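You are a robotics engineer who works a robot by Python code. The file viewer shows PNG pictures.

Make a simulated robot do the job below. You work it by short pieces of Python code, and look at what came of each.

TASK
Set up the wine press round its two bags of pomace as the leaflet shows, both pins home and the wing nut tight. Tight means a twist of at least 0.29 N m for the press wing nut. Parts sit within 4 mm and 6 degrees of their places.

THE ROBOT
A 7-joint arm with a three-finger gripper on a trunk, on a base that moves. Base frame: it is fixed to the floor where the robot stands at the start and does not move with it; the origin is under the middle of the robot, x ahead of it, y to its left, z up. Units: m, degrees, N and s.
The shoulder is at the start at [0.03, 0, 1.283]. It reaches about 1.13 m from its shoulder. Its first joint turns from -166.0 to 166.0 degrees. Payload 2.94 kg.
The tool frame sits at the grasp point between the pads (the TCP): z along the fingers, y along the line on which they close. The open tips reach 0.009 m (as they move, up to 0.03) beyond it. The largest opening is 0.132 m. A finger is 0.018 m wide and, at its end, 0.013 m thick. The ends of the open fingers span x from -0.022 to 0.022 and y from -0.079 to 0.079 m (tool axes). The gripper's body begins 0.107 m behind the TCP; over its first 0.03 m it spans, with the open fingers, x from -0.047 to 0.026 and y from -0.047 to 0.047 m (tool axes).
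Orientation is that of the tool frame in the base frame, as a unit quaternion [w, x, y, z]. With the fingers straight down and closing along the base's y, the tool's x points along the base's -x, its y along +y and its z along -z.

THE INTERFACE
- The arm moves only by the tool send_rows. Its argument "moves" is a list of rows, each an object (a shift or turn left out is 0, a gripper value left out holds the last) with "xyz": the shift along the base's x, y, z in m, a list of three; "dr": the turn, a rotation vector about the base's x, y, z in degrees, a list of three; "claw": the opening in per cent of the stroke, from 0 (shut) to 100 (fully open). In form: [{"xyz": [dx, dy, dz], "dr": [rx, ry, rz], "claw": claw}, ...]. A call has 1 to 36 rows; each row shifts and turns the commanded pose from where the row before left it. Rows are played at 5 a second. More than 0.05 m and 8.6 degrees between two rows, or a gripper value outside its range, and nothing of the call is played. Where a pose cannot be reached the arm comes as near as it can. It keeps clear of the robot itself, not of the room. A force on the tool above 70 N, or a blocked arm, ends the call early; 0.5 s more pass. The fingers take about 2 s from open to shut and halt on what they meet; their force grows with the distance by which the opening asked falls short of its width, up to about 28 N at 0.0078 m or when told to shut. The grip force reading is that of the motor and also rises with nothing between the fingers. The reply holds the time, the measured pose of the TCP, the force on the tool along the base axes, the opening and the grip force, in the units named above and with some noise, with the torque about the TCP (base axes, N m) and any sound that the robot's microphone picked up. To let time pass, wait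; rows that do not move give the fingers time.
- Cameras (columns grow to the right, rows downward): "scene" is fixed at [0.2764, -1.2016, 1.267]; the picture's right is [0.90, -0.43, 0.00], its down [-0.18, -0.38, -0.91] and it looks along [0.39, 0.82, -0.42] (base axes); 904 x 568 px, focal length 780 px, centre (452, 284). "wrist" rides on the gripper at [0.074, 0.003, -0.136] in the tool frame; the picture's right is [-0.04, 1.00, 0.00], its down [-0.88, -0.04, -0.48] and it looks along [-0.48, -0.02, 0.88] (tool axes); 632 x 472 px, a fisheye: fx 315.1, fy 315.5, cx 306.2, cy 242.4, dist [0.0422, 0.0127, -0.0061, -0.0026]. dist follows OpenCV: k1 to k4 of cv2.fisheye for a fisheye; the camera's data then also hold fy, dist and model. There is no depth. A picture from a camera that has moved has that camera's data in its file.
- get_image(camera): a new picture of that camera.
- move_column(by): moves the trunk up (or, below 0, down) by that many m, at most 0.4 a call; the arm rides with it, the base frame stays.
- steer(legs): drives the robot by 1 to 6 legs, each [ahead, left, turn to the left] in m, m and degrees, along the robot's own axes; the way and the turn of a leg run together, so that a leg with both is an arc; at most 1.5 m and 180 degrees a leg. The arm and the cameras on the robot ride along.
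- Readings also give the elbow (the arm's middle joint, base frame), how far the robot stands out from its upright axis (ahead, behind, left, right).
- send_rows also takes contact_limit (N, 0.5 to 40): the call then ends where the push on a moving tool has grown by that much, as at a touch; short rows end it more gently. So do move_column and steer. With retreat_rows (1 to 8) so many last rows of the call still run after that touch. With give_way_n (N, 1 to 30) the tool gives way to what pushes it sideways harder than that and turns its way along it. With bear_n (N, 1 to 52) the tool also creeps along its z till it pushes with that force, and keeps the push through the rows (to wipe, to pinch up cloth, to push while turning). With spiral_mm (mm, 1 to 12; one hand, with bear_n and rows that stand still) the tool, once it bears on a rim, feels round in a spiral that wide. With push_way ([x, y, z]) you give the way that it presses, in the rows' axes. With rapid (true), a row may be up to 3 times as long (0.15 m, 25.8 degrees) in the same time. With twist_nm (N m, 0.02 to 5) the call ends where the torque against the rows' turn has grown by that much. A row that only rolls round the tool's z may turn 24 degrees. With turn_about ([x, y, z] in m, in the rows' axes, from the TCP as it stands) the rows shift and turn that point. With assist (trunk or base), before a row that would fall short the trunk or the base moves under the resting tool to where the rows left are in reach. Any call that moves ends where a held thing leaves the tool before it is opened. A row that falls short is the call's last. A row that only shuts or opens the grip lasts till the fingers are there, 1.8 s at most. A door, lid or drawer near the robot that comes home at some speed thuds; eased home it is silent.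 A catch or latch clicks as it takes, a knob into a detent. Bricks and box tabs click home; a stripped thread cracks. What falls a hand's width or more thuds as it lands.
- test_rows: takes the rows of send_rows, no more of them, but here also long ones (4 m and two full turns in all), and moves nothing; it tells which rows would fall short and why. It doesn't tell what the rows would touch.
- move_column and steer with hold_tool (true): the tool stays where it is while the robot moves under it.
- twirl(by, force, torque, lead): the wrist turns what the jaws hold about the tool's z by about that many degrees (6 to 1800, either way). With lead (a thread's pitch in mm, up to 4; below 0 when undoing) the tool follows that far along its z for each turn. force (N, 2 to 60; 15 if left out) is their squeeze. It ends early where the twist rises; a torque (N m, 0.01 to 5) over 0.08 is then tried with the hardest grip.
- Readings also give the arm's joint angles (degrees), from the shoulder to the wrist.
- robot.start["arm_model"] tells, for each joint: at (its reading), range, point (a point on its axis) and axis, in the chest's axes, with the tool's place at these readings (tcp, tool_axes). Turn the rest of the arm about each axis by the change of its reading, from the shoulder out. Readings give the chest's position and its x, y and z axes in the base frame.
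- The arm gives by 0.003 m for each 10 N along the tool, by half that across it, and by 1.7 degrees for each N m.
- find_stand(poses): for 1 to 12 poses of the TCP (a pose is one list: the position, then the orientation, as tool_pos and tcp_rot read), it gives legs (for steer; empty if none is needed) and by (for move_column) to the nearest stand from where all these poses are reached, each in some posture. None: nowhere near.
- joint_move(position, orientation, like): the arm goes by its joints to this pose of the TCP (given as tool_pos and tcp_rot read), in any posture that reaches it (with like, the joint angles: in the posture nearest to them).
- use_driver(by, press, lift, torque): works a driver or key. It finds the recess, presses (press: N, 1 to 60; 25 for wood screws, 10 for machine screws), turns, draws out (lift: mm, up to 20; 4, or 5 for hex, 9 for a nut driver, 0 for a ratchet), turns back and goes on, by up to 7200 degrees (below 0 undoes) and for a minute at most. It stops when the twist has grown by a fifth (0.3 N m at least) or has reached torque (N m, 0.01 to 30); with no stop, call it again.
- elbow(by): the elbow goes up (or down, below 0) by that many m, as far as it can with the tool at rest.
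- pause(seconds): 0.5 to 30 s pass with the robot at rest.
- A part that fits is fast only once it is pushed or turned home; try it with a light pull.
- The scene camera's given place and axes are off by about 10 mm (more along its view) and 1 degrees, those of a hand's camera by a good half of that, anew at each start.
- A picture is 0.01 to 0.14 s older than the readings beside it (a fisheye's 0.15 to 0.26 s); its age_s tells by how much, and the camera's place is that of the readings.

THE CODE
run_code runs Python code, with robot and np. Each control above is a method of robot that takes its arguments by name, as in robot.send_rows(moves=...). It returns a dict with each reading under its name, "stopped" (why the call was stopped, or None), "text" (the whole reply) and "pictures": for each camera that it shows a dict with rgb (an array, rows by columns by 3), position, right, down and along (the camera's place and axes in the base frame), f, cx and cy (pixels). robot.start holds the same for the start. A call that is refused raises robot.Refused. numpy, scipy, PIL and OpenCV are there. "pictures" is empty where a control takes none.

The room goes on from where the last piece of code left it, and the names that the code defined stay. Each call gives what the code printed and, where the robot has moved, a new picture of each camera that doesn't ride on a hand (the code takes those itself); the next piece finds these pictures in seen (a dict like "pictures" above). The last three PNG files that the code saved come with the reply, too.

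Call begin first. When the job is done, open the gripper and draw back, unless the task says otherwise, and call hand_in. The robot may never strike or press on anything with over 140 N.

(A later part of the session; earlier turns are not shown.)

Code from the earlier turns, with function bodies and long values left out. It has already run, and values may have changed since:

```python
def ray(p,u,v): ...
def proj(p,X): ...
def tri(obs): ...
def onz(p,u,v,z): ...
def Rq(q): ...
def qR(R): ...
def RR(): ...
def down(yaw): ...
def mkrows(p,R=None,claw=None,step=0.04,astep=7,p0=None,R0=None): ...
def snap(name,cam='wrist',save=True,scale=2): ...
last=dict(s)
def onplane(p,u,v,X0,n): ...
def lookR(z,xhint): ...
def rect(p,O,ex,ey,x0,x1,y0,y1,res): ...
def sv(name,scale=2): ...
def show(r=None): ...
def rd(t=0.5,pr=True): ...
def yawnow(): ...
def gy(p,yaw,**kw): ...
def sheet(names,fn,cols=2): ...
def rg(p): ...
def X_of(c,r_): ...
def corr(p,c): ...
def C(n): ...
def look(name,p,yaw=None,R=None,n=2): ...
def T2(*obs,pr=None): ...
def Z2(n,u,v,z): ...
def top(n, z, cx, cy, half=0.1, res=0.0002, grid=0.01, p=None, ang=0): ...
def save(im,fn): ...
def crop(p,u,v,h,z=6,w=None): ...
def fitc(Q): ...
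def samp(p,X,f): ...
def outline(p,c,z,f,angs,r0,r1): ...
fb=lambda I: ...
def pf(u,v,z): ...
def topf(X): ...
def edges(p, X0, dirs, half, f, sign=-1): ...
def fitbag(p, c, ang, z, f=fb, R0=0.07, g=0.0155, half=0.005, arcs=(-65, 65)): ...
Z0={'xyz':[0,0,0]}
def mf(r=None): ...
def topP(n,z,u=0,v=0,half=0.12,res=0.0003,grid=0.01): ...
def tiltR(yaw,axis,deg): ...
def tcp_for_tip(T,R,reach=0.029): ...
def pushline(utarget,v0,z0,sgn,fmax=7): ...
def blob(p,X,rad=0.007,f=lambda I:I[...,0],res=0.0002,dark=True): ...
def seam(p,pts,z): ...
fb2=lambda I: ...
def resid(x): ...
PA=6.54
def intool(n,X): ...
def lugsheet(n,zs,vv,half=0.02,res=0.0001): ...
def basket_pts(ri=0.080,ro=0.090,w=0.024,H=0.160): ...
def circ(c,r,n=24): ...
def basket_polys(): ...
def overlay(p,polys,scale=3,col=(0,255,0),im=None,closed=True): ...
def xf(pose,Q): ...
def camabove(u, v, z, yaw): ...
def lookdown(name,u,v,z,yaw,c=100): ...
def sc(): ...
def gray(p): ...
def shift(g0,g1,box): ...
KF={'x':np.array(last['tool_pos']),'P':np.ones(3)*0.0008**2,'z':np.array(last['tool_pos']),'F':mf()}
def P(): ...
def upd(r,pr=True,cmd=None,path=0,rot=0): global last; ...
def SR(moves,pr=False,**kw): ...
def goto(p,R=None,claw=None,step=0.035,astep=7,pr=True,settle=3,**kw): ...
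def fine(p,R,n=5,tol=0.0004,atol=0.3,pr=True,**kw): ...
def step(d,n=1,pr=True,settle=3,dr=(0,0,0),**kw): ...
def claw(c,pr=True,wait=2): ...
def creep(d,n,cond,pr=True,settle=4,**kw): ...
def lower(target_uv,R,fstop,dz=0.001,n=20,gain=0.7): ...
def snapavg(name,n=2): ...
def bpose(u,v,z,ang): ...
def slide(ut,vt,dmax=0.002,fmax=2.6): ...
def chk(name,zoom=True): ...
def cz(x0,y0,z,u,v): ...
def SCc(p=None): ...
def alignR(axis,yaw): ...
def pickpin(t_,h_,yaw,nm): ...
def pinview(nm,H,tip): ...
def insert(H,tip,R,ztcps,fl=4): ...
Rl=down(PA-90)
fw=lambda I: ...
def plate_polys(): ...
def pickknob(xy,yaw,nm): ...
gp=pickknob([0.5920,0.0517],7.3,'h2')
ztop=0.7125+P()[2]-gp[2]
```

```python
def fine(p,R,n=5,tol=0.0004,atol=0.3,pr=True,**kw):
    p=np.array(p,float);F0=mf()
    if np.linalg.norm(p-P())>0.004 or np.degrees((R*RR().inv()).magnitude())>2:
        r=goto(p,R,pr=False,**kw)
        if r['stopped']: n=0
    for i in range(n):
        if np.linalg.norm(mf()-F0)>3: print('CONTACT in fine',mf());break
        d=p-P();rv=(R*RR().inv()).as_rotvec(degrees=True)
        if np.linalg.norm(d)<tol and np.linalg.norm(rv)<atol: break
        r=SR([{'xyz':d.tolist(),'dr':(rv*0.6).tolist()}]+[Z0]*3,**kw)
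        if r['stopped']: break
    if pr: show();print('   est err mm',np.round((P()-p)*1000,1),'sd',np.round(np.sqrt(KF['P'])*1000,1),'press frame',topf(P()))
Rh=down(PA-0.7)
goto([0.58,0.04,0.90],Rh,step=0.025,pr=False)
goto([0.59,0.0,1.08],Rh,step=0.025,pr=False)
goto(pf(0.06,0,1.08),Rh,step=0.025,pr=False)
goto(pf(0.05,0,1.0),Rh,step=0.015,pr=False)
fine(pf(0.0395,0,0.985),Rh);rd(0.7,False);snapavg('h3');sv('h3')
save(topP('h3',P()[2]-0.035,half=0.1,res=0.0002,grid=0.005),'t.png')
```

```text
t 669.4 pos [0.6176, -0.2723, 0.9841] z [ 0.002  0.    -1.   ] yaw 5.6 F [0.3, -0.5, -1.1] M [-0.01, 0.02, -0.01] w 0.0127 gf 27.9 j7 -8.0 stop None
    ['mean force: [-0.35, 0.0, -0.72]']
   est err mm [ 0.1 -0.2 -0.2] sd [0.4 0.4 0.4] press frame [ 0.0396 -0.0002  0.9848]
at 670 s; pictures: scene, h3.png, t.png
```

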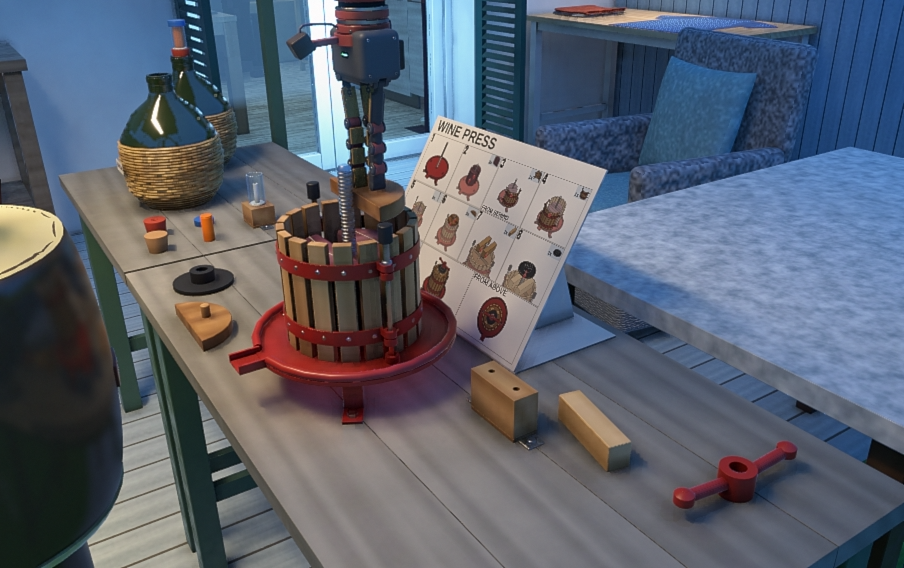

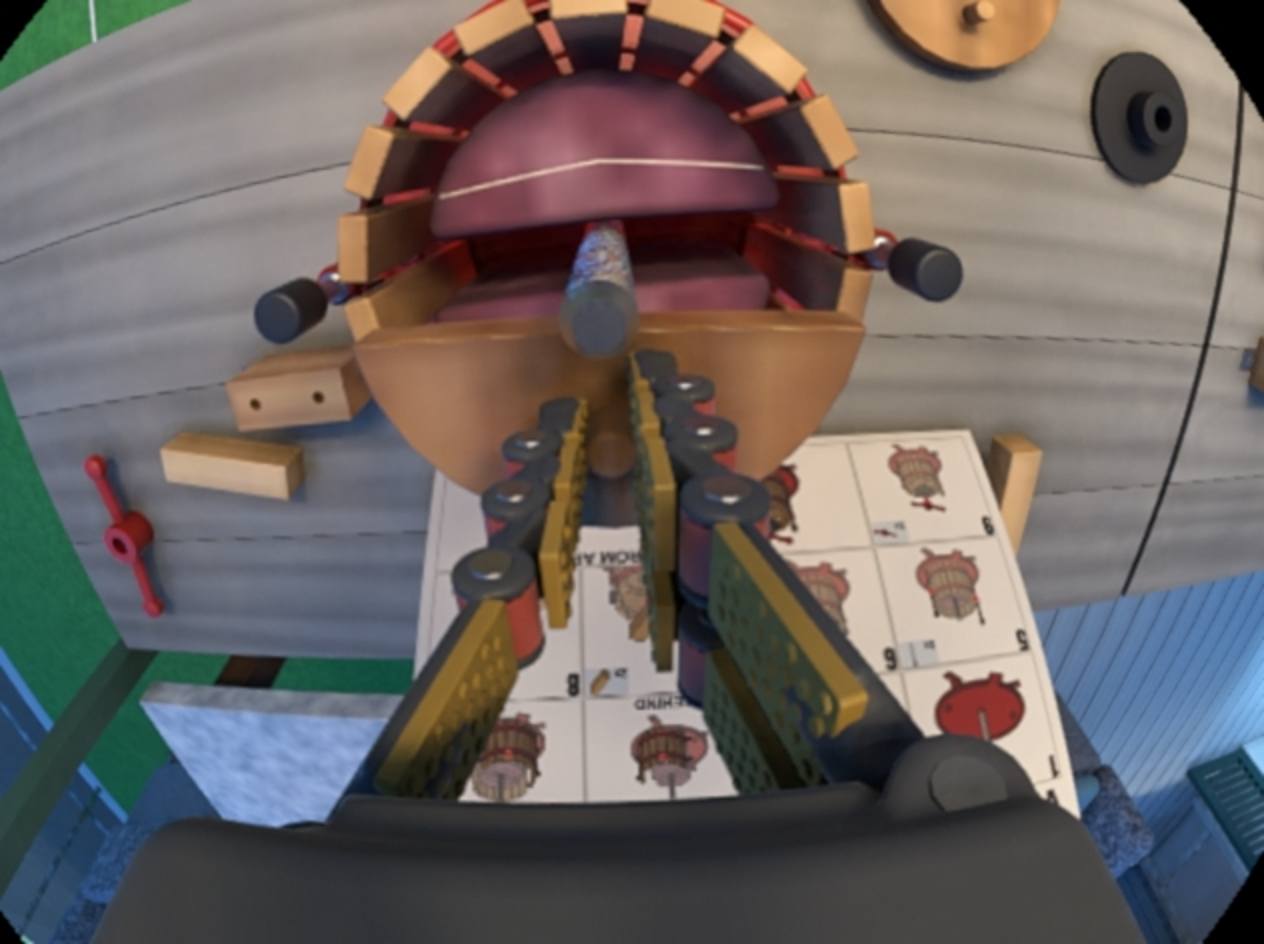

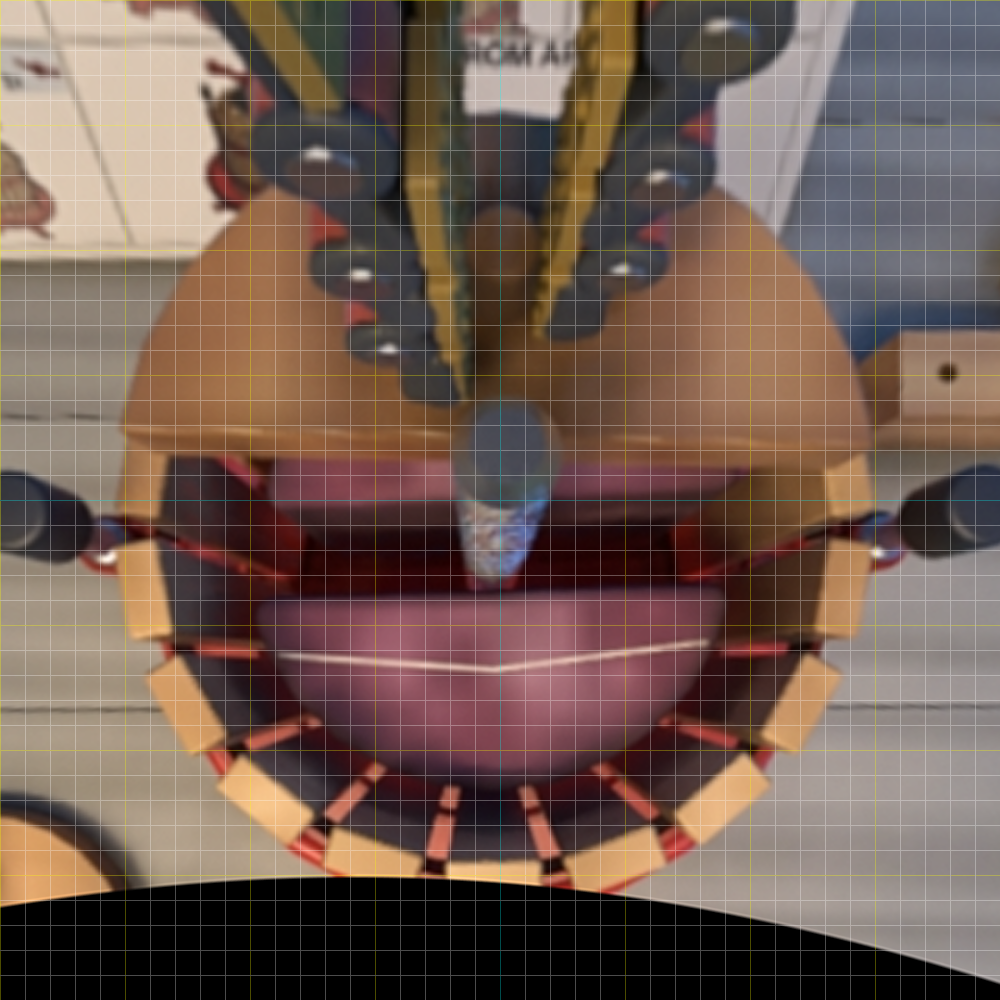

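```python
Rh=down(PA-0.3)
fine(pf(0.0392,-0.0002,0.975),Rh)
r=goto(pf(0.0392,-0.0002,0.942),Rh,contact_limit=3,step=0.006)
if not r['stopped']:
    lower((0.0392,-0.0002),Rh,0.8,n=14)
    snapavg('h4');save(topP('h4',P()[2]-0.035,half=0.1,res=0.0002,grid=0.005),'t.png')
```

```text
t 671.9 pos [0.6171, -0.2719, 0.9755] z [ 0.  0. -1.] yaw 6.2 F [0.8, -0.5, -0.8] M [0.03, 0.01, 0.04] w 0.0127 gf 28.5 j7 -8.5 stop None
    ['mean force: [0.1, 0.07, -0.91]']
   est err mm [ 0.1 -0.   0.1] sd [0.4 0.4 0.4] press frame [ 0.0393 -0.0002  0.9751]
t 674.0 pos [0.6179, -0.2723, 0.9408] z [ 0.  0. -1.] yaw 6.2 F [-0.1, 0.5, -0.9] M [0.01, 0.01, -0.02] w 0.0127 gf 27.8 j7 -8.6 stop None
    ['mean force: [-0.02, 0.29, -1.01]']
[ 0.0391 -0.0004  0.9408] F [-0.2  -0.05 -0.97] M [-0.01, -0.02, 0.02] 
[ 0.0392 -0.0003  0.9399] F [-0.08  0.02 -1.16] M [0.03, 0.0, 0.0] 
[ 0.0393 -0.0001  0.9392] F [ 0.17 -0.23 -0.93] M [0.02, 0.0, 0.03] 
[ 0.0393 -0.0005  0.9383] F [ 0.04  0.21 -1.37] M [-0.04, 0.0, 0.0] 
[ 0.0392 -0.0002  0.9375] F [-0.24 -0.17 -1.35] M [0.03, -0.01, 0.0] 
[ 0.039  -0.      0.9366] F [-0.13  0.04 -1.12] M [-0.02, 0.0, 0.01] 
[ 0.0391 -0.0002  0.9354] F [ 0.05 -0.3  -0.89] M [-0.02, -0.01, 0.0] 
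[0.0392 0.     0.9342] F [-0.07  0.21 -0.69] M [0.04, 0.0, -0.01] 
[ 0.0391 -0.0002  0.9333] F [-0.15  0.15 -0.89] M [0.0, -0.02, 0.01] 
[0.0394 0.     0.9324] F [0.68 0.13 0.37] M [-0.02, -0.01, -0.01] 
[ 0.0393 -0.0001  0.9314] F [0.5  0.85 4.63] M [0.03, 0.0, 0.05]
at 687 s; pictures: scene, t.png
```

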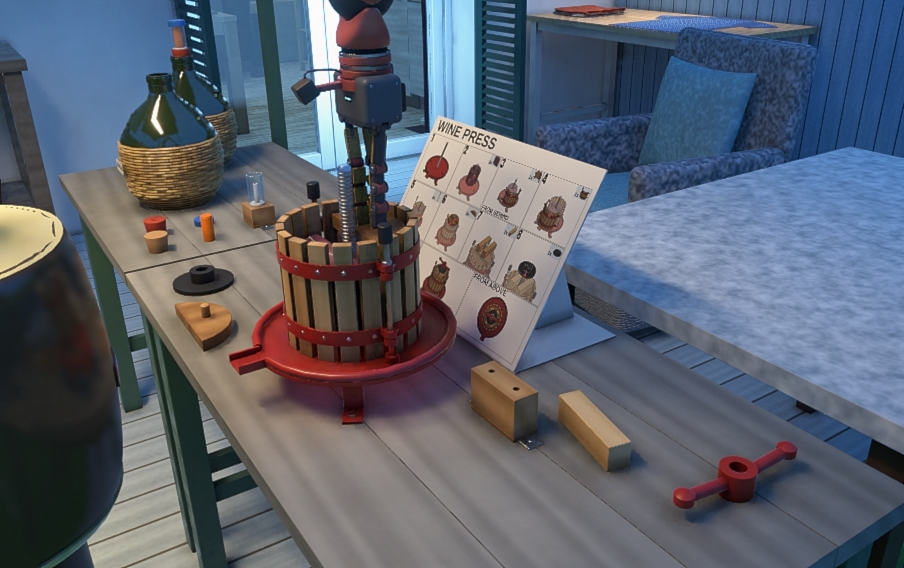

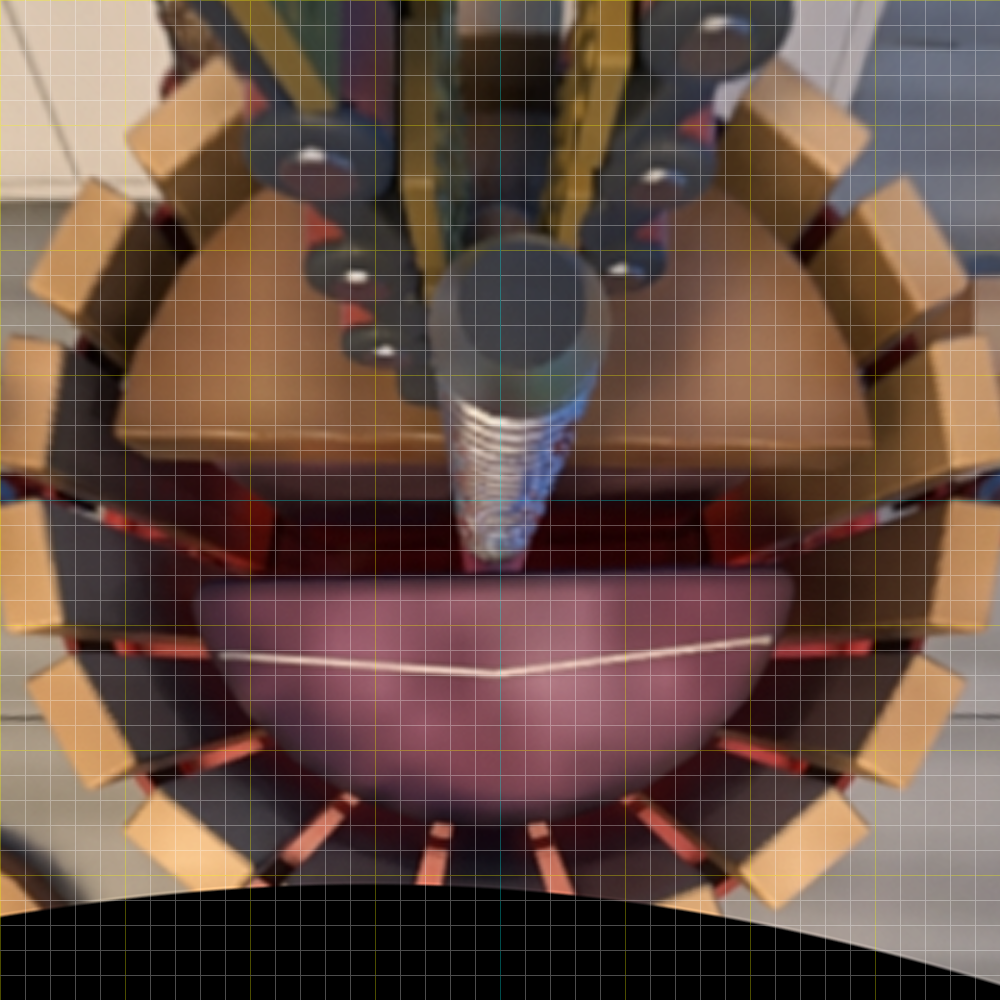

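```python
step([0,0,0.0007],pr=False)
claw(22,wait=3)
step([0,0,0.11],6,pr=False)
goto([0.50,-0.10,1.05],down(60),pr=False,settle=0)
goto([0.44,-0.05,0.98],down(140),pr=False,settle=0)
goto([0.42,-0.05,0.90],down(187),pr=False)
goto([0.41,-0.052,0.80],down(187),pr=False);fine([0.4131,-0.0515,0.79],down(187),n=3);rd(0.7,False);snapavg('h5');sv('h5')
print(last['joint angles'])
save(top('h5',0.7135,0.4131,-0.0515,half=0.085,res=0.0002,ang=187,grid=0.005),'t.png')
```

```text
t 689.3 pos [0.6168, -0.2717, 0.9348] z [ 0.  0. -1.] yaw 6.1 F [0.2, -0.9, 3.4] M [0.02, 0.04, -0.03] w 0.0289 gf 0.1 j7 -8.5 stop None
    ['mean force: [0.13, -0.53, 1.58]']
t 702.1 pos [0.413, -0.0512, 0.7896] z [ 0.    -0.002 -1.   ] yaw -173.1 F [-0.7, 0.2, 0.0] M [0.01, 0.01, -0.02] w 0.0289 gf 0.1 j7 -157.6 stop None
    ['mean force: [0.04, 0.07, 0.25]']
   est err mm [-0.   0.1 -0.1] sd [0.5 0.5 0.5] press frame [-0.1381  0.242   0.7899]
[-34.2, 7.8, 51.9, 107.4, 4.9, 12.6, -157.6]
at 703 s; pictures: scene, h5.png, t.png
```

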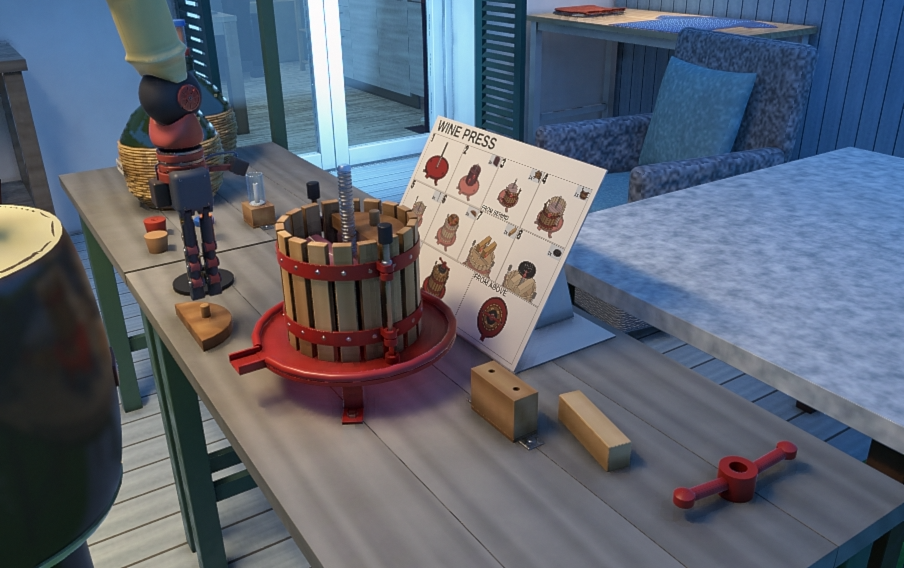

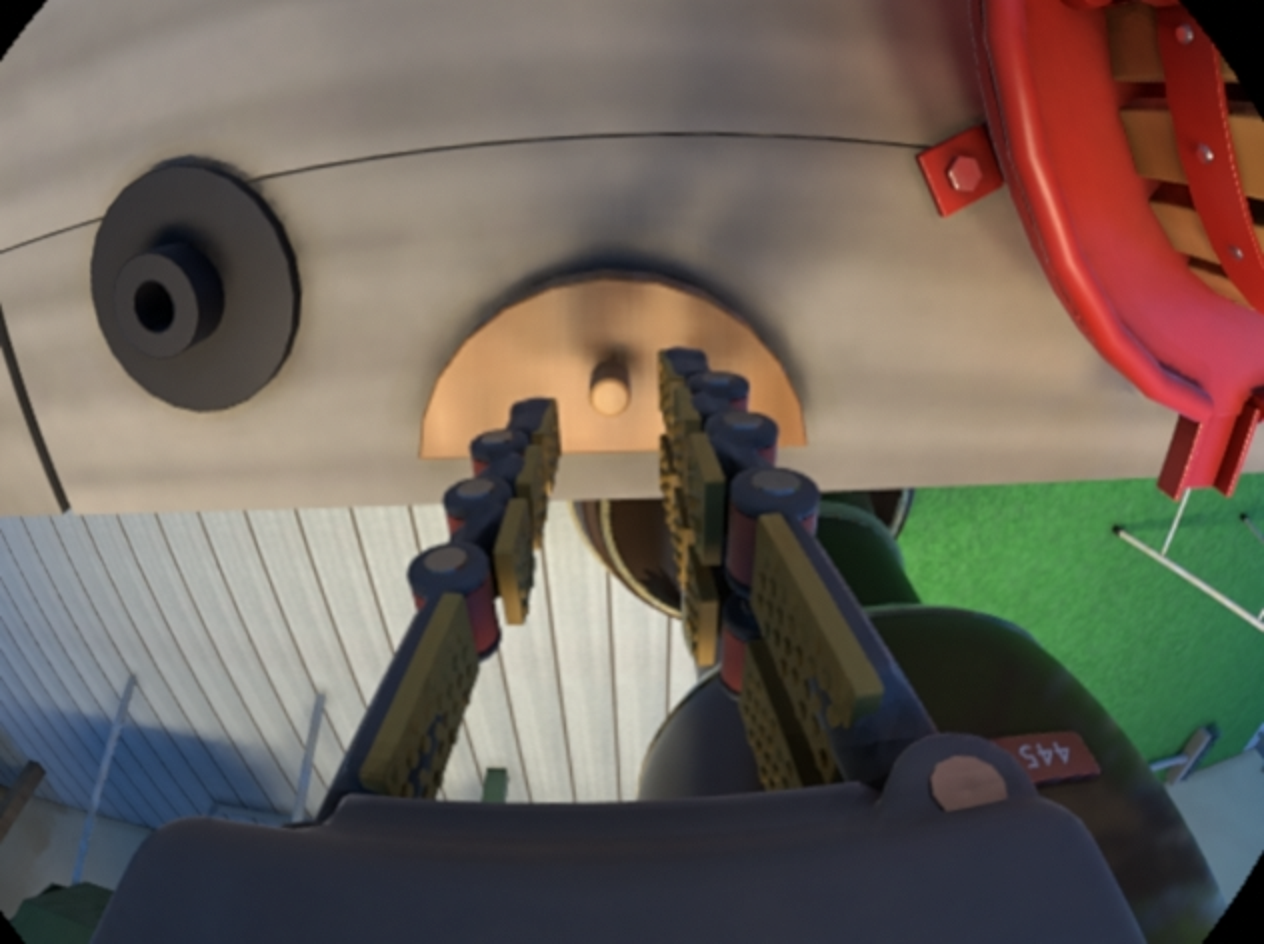

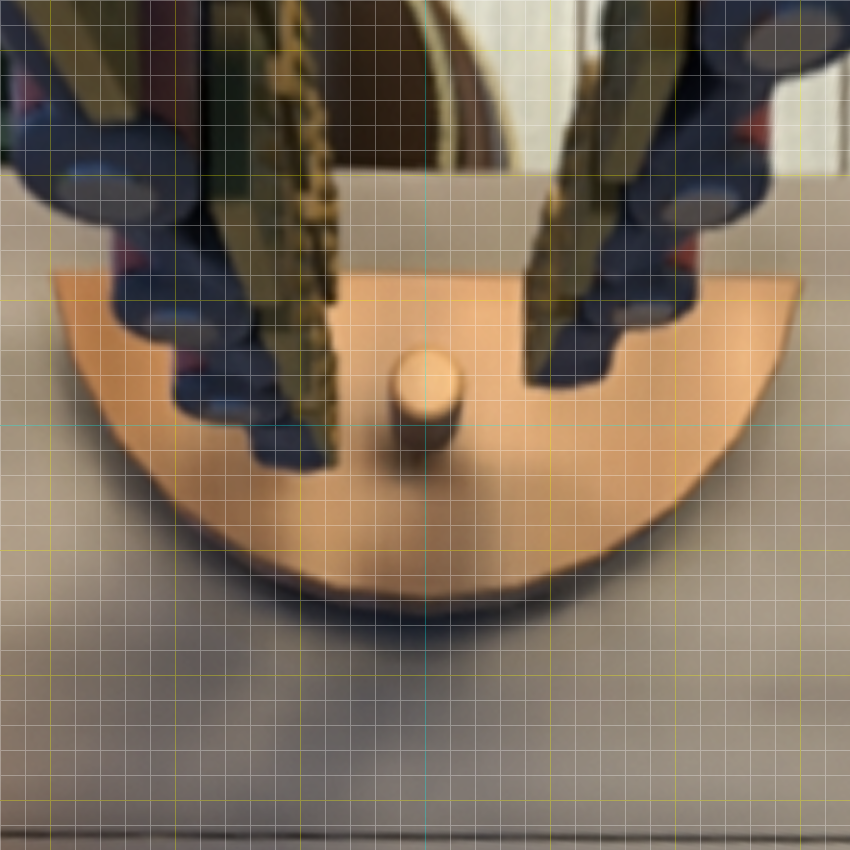

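```python
g=np.array([0.4125,-0.0515,0.7528]);Rg=down(186.3)
r=goto(g+[0,0,0.002],Rg,contact_limit=3)
assert not r['stopped']
fine(g,Rg)
assert abs(mf()[2])<2
claw(0,wait=4);gp=P()
step([0,0,0.03],4);rd(0.7);snapavg('h6',2)
dzp=gp[2]-0.7140
save(top('h6',P()[2]-dzp,P()[0],P()[1],half=0.085,res=0.0002,ang=yawnow(),grid=0.005),'t2.png')
goto([0.42,-0.05,1.06],Rg,step=0.025,pr=False)
goto([0.47,-0.15,1.08],down(96),step=0.025,pr=False,settle=0)
Rh=down(PA)
goto(pf(-0.06,0,1.08),Rh,step=0.025,pr=False)
goto(pf(-0.052,0,1.005),Rh,step=0.015,pr=False)
fine(pf(-0.043,0,0.985),Rh);rd(0.7,False);snapavg('h7');sv('h7')
save(topP('h7',P()[2]-dzp,half=0.1,res=0.0002,grid=0.005),'t.png')
```

```text
t 705.4 pos [0.4136, -0.0522, 0.7548] z [-0.     0.006 -1.   ] yaw -173.5 F [-0.3, 0.3, 0.4] M [0.0, 0.01, 0.0] w 0.0289 gf 0.0 j7 -161.4 stop None
    ['mean force: [-0.17, 0.03, 0.12]']
t 707.2 pos [0.4126, -0.0512, 0.7528] z [-0.002  0.002 -1.   ] yaw -173.6 F [1.3, 0.6, 0.3] M [0.0, 0.05, 0.0] w 0.0289 gf 0.0 j7 -160.3 stop None
    ['mean force: [0.06, -0.26, -0.01]']
   est err mm [0.  0.1 0. ] sd [0.4 0.4 0.4] press frame [-0.1386  0.242   0.7528]
t 709.2 pos [0.4124, -0.0517, 0.7518] z [-0.002 -0.002 -1.   ] yaw -173.6 F [0.0, 0.2, -0.4] M [0.01, 0.02, 0.01] w 0.0127 gf 28.1 j7 -159.1 stop None
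    ['mean force: [0.07, -0.03, -0.07]']
t 710.7 pos [0.4127, -0.0526, 0.7814] z [-0.004 -0.002 -1.   ] yaw -173.6 F [0.3, 0.7, -1.3] M [-0.01, -0.02, -0.01] w 0.0127 gf 28.2 j7 -157.9 stop None
    ['mean force: [-0.03, -0.09, -0.81]']
   press frame [-0.1386  0.2417  0.7823]
t 711.4 pos [0.4126, -0.0527, 0.7814] z [-0.004 -0.002 -1.   ] yaw -173.6 F [-1.2, 0.2, -0.6] M [0.01, 0.03, 0.01] w 0.0127 gf 27.8 j7 -157.9 stop None
    ['mean force: [-0.13, -0.18, -1.12]']
t 727.0 pos [0.5342, -0.2812, 0.9842] z [ 0.  0. -1.] yaw 6.5 F [-0.1, 1.2, -0.6] M [0.0, 0.03, 0.05] w 0.0127 gf 28.0 j7 -10.2 stop None
    ['mean force: [0.04, 0.0, -0.97]']
   est err mm [-0.3 -0.1 -0.2] sd [0.5 0.5 0.5] press frame [-0.0433 -0.      0.9848]
at 728 s; pictures: scene, t2.png, h7.png, t.png
```

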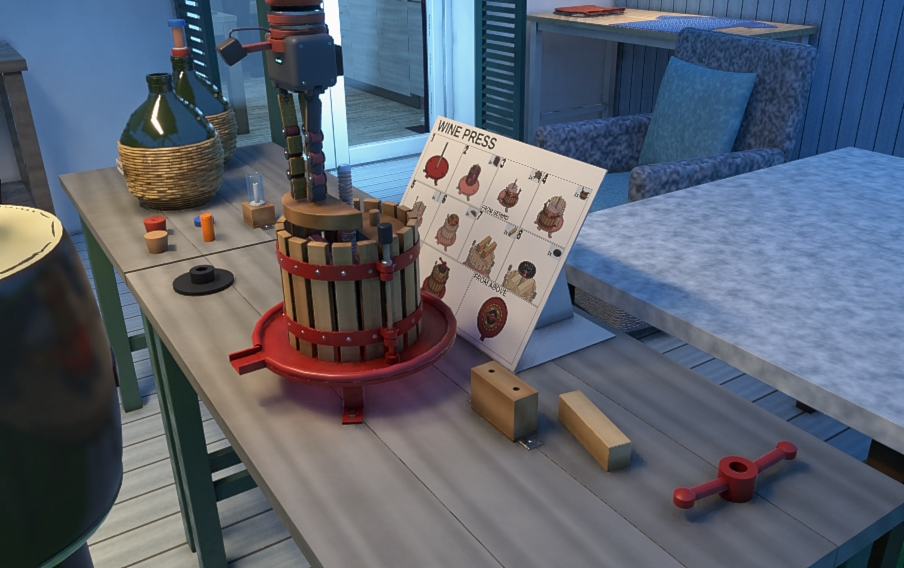

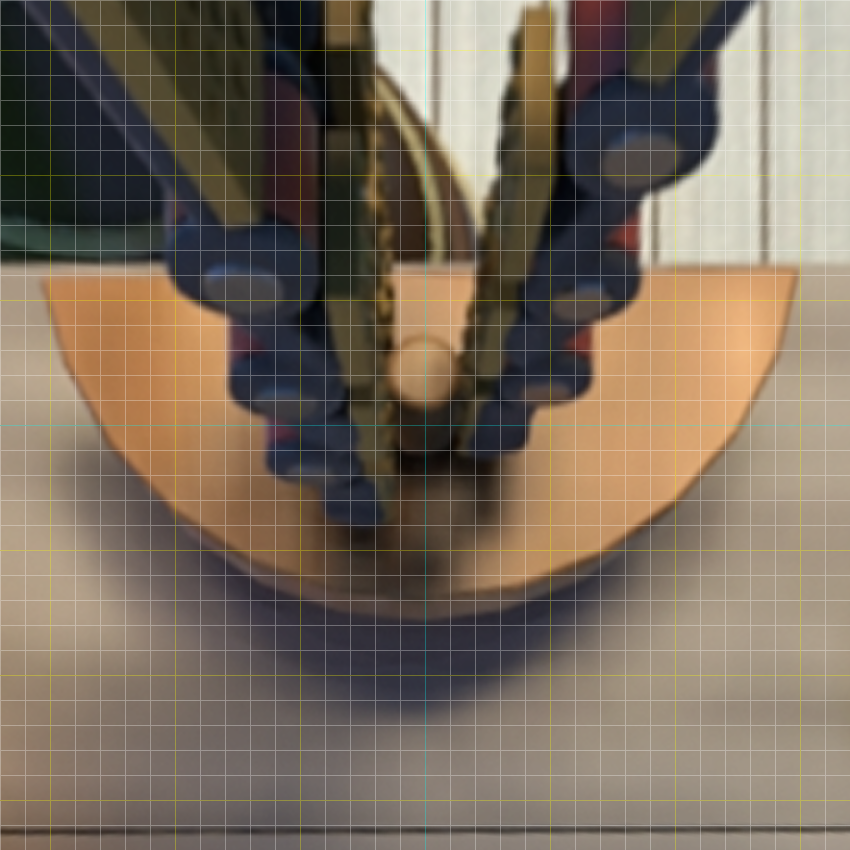

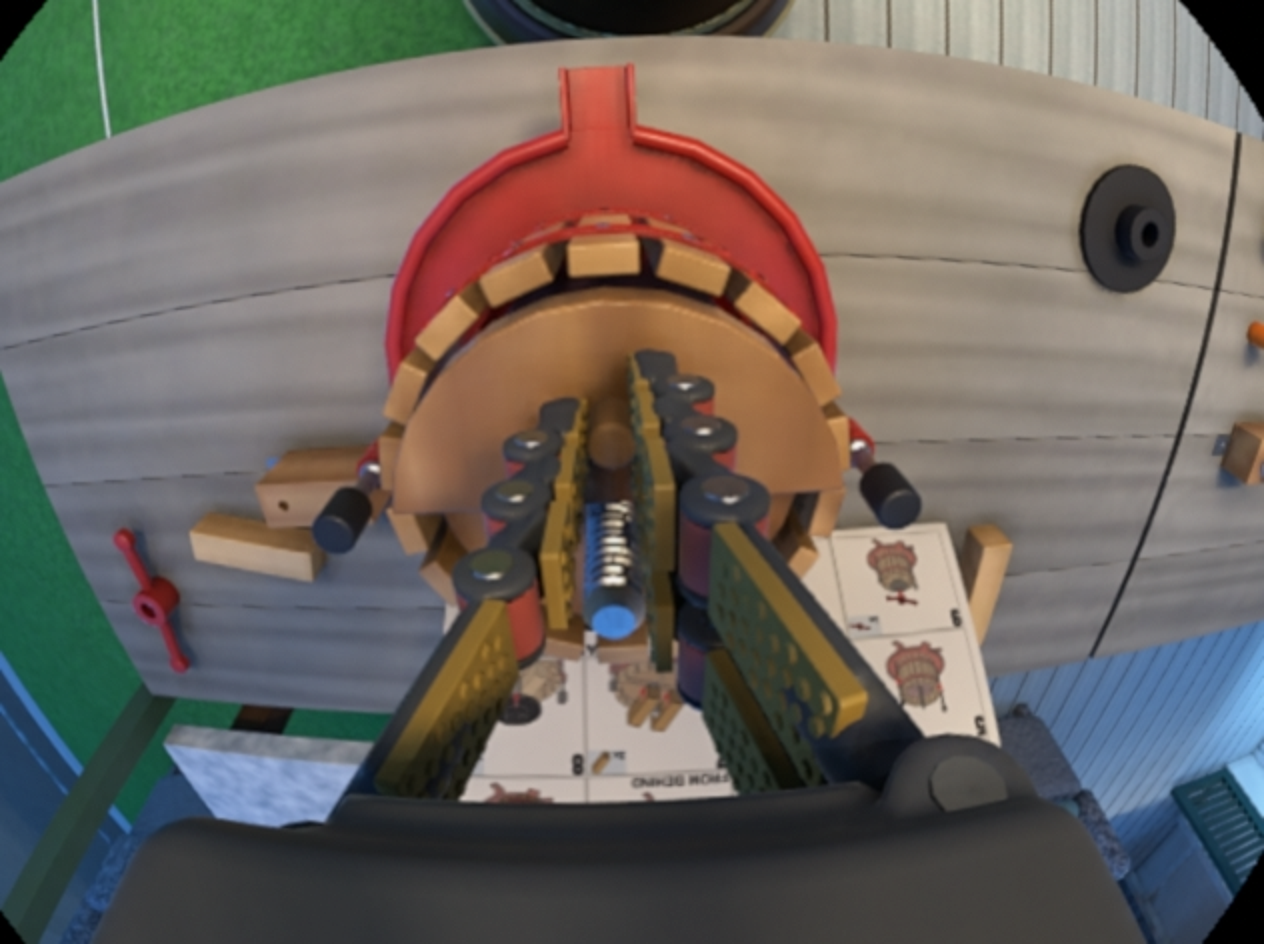

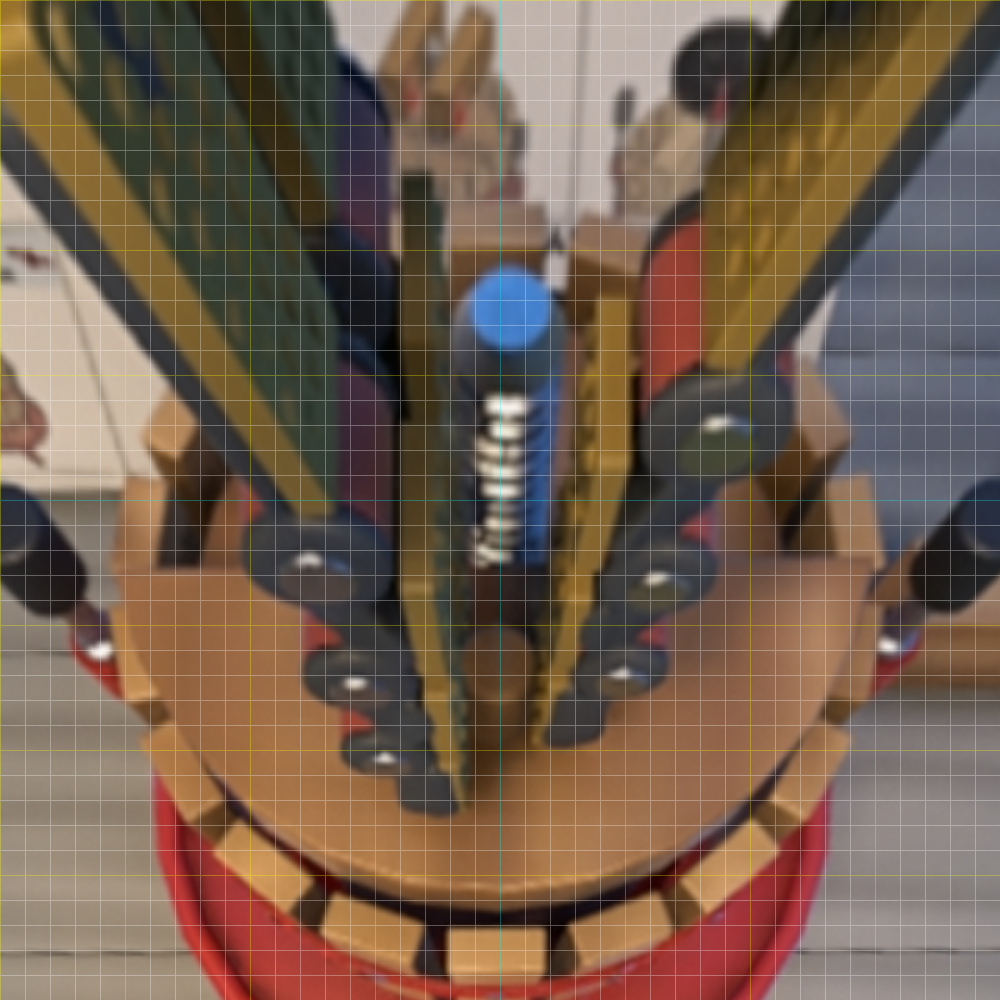

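```python
Rh=down(PA-1.0);tu,tv=-0.0428,-0.0002
fine(pf(tu,tv,0.978),Rh)
r=goto(pf(tu,tv,0.940),Rh,contact_limit=3,step=0.006)
assert not r['stopped']
lower((tu,tv),Rh,-0.1,n=9)
claw(22,wait=3)
step([0,0,0.11],6,pr=False)
lookdown('h8',0,0,1.045,PA,c=100);sv('h8')
save(topP('h8',0.897,half=0.12,res=0.00025,grid=0.01),'t.png')
```

```text
t 728.5 pos [0.5353, -0.28, 0.978] z [ 0.004 -0.002 -1.   ] yaw 5.5 F [0.2, -0.6, -0.8] M [-0.03, 0.0, 0.01] w 0.0127 gf 27.5 j7 -9.0 stop None
    ['mean force: [0.09, -0.23, -0.88]']
   est err mm [-0.   0.3  0. ] sd [0.5 0.5 0.5] press frame [-0.0428  0.0001  0.978 ]
t 731.6 pos [0.5364, -0.2799, 0.9414] z [-0.004  0.002 -1.   ] yaw 5.5 F [0.6, -0.3, -0.1] M [0.0, -0.01, -0.02] w 0.0127 gf 28.1 j7 -9.5 stop None
    ['mean force: [0.09, 0.15, -1.08]']
[-0.0426  0.0001  0.9394] F [ 0.11 -0.07 -1.17] M [-0.01, -0.02, 0.01] 
[-0.043  -0.      0.9384] F [ 0.08  0.1  -1.09] M [0.0, -0.02, 0.0] 
[-0.0429 -0.0004  0.9375] F [-0.22 -0.36 -0.95] M [-0.01, 0.01, 0.0] 
[-0.0428 -0.0004  0.9369] F [-0.91 -0.95  0.87] M [0.01, -0.05, -0.03] 
t 737.6 pos [0.5348, -0.2819, 0.9372] z [-0.002 -0.    -1.   ] yaw 5.5 F [0.1, -1.0, 0.6] M [-0.01, -0.02, -0.01] w 0.029 gf 0.1 j7 -9.6 stop None
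    ['mean force: [0.13, -0.26, 0.44]']
h8 cam [ 0.0018 -0.0002  1.1826]
at 743 s; pictures: scene, h8.png, t.png
```

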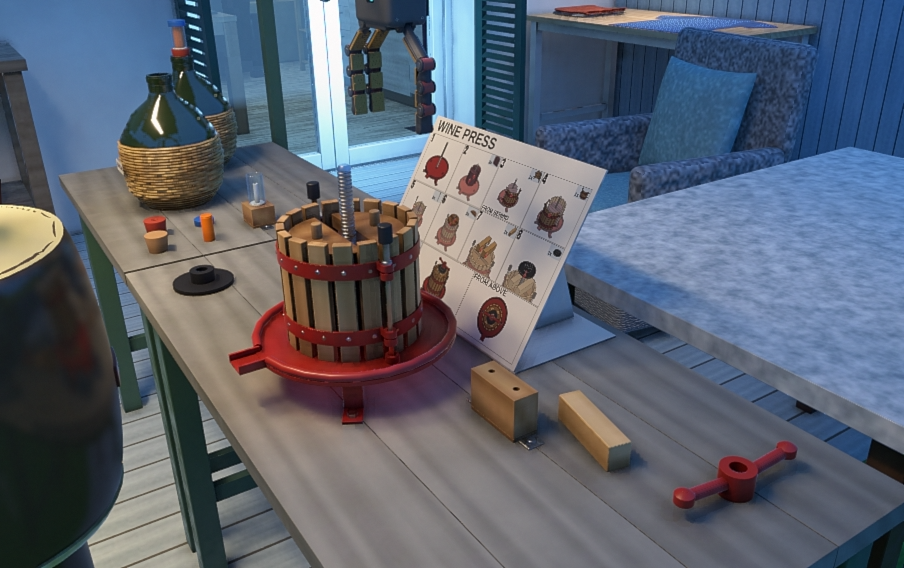

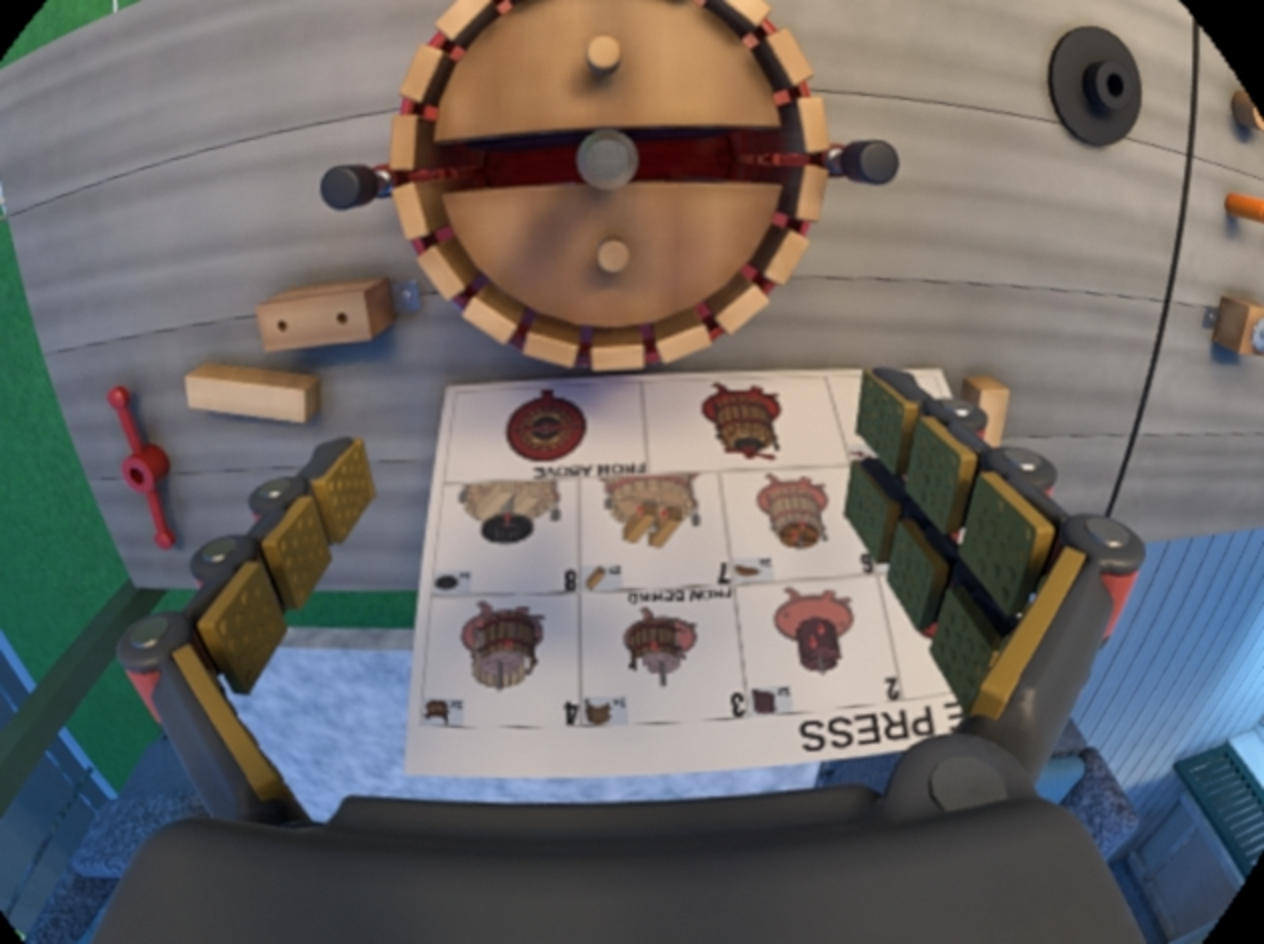

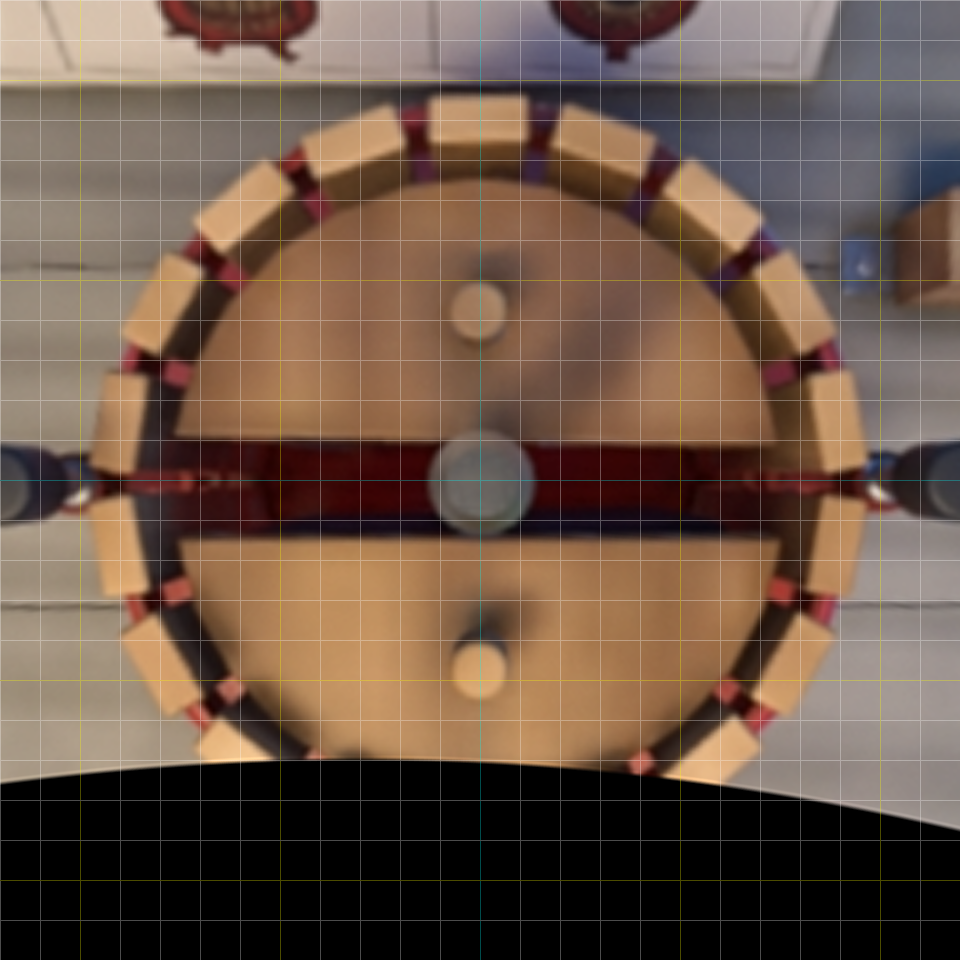

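```python
goto([0.72,-0.55,1.04],down(84.5),claw=36,pr=False)
goto([0.765,-0.57,0.85],down(84.5),pr=False)
fine([0.767,-0.545,0.82],down(84.5),n=2);rd(0.7,False);snapavg('m1');sv('m1')
save(top('m1',0.7312,0.7646,-0.5703,half=0.08,res=0.0002,ang=84.5,grid=0.005),'t.png')
```

```text
t 749.5 pos [0.7677, -0.5448, 0.8203] z [-0.001 -0.001 -1.   ] yaw 84.7 F [0.2, 0.4, 0.3] M [0.0, 0.03, 0.01] w 0.0476 gf 0.1 j7 -108.2 stop None
    ['mean force: [0.15, -0.14, -0.09]']
   est err mm [0.3 0.1 0.1] sd [0.6 0.6 0.6] press frame [ 0.1577 -0.2886  0.8201]
at 750 s; pictures: scene, m1.png, t.png
```

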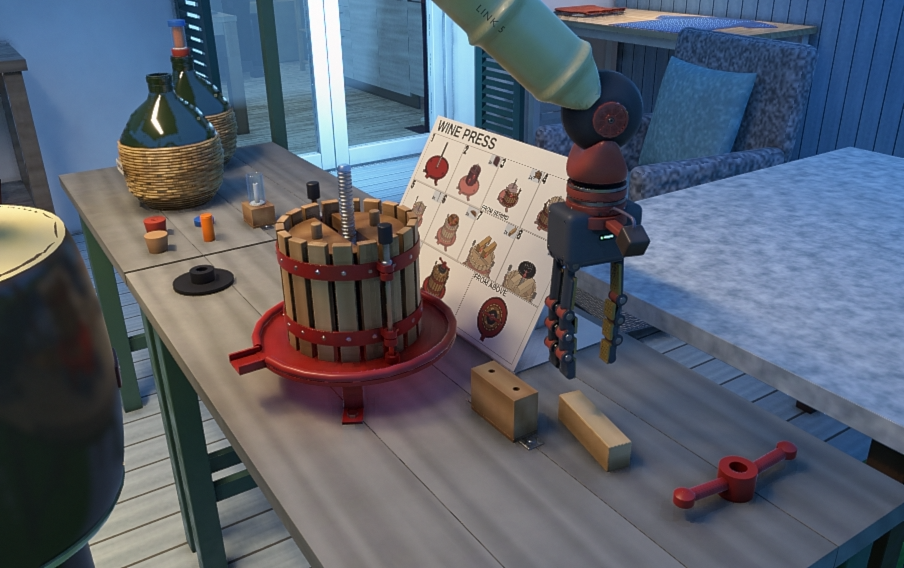

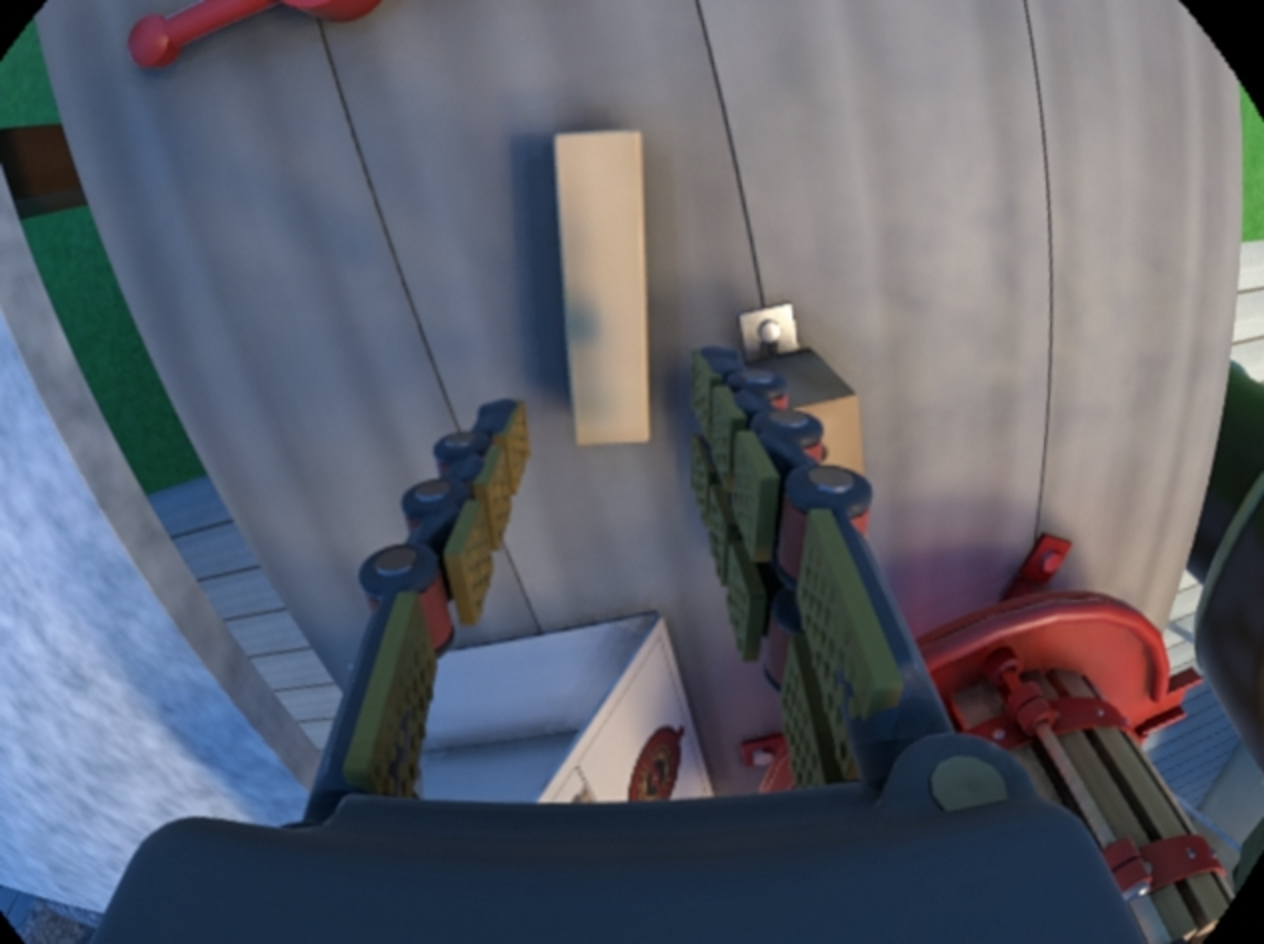

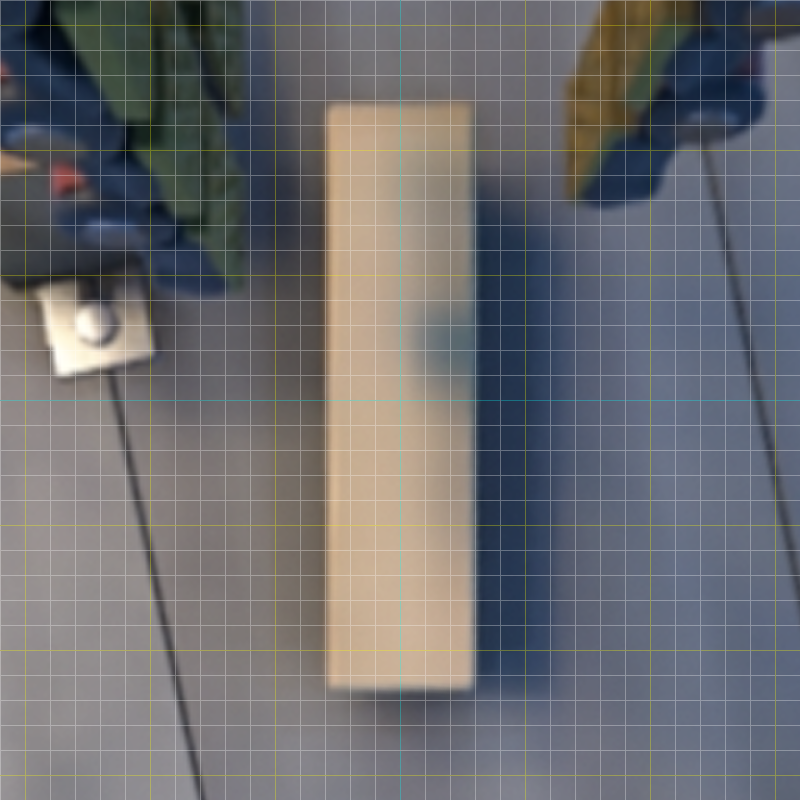

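```python
a=np.radians(84.6);tb=np.array([np.cos(a),np.sin(a),0])
g=np.array([0.7649,-0.5694,0.7525])-0.038*tb;Rg=down(84.6)
goto(g+[0,0,0.04],Rg,pr=False);fine(g+[0,0,0.03],Rg,n=2,pr=False)
r=goto(g+[0,0,0.001],Rg,contact_limit=3);assert not r['stopped']
fine(g,Rg);claw(0,wait=4);gp=P()
step([0,0,0.03],4);rd(0.7);snapavg('m2',2)
dzb=gp[2]-0.7315
save(top('m2',P()[2]-dzb,*(P()+0.038*tb)[:2],half=0.08,res=0.0002,ang=yawnow(),grid=0.005),'t2.png')
goto([0.74,-0.58,1.0],Rg,step=0.025,pr=False)
Rh=down(PA)
goto(pf(-0.02,-0.16,1.07),Rh,step=0.025,pr=False)
goto(pf(-0.042,-0.04,1.06),Rh,step=0.02,pr=False)
goto(pf(-0.040,-0.034,1.0),Rh,step=0.015,pr=False)
fine(pf(-0.038,-0.029,0.98),Rh);rd(0.7,False);snapavg('m3');sv('m3')
save(topP('m3',P()[2]-dzb,half=0.1,res=0.0002,grid=0.005),'t.png')
```

```text
t 756.2 pos [0.7613, -0.6073, 0.7526] z [-0.001  0.007 -1.   ] yaw 84.2 F [-0.7, -0.5, 0.1] M [-0.01, 0.01, 0.01] w 0.0476 gf 0.1 j7 -112.7 stop None
    ['mean force: [0.14, 0.25, -0.45]']
t 759.8 pos [0.7616, -0.6076, 0.7524] z [ 0.004 -0.002 -1.   ] yaw 84.5 F [0.2, -0.1, -0.3] M [0.02, -0.01, -0.04] w 0.0476 gf 0.1 j7 -112.6 stop None
    ['mean force: [-0.04, 0.15, 0.08]']
   est err mm [ 0.1 -0.1 -0. ] sd [0.4 0.4 0.4] press frame [ 0.1447 -0.35    0.7525]
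t 761.8 pos [0.7627, -0.6067, 0.7513] z [ 0.01  -0.002 -1.   ] yaw 84.6 F [-0.6, -1.0, 2.3] M [-0.01, 0.02, -0.01] w 0.0297 gf 28.0 j7 -112.6 stop None
    ['mean force: [-0.4, -0.74, 1.47]']
t 763.3 pos [0.7607, -0.608, 0.7816] z [ 0.003 -0.    -1.   ] yaw 84.7 F [0.1, 0.9, -1.4] M [-0.05, -0.02, 0.03] w 0.0297 gf 28.1 j7 -112.5 stop None
    ['mean force: [0.2, -0.29, -0.09]']
   press frame [ 0.1447 -0.3501  0.782 ]
t 764.0 pos [0.7606, -0.608, 0.7817] z [ 0.003 -0.    -1.   ] yaw 84.7 F [-0.3, 0.6, -0.8] M [0.02, -0.03, -0.01] w 0.0297 gf 28.2 j7 -112.5 stop None
    ['mean force: [0.15, -0.12, -1.09]']
t 778.3 pos [0.5426, -0.3086, 0.9805] z [ 0.002  0.002 -1.   ] yaw 6.8 F [-0.8, -0.9, 0.1] M [-0.01, 0.01, -0.01] w 0.0297 gf 27.7 j7 -14.4 stop None
    ['mean force: [0.15, -0.1, -0.74]']
   est err mm [-0.2  0.1  0.1] sd [0.4 0.4 0.4] press frame [-0.0382 -0.0288  0.9801]
at 779 s; pictures: scene, t2.png, m3.png, t.png
```

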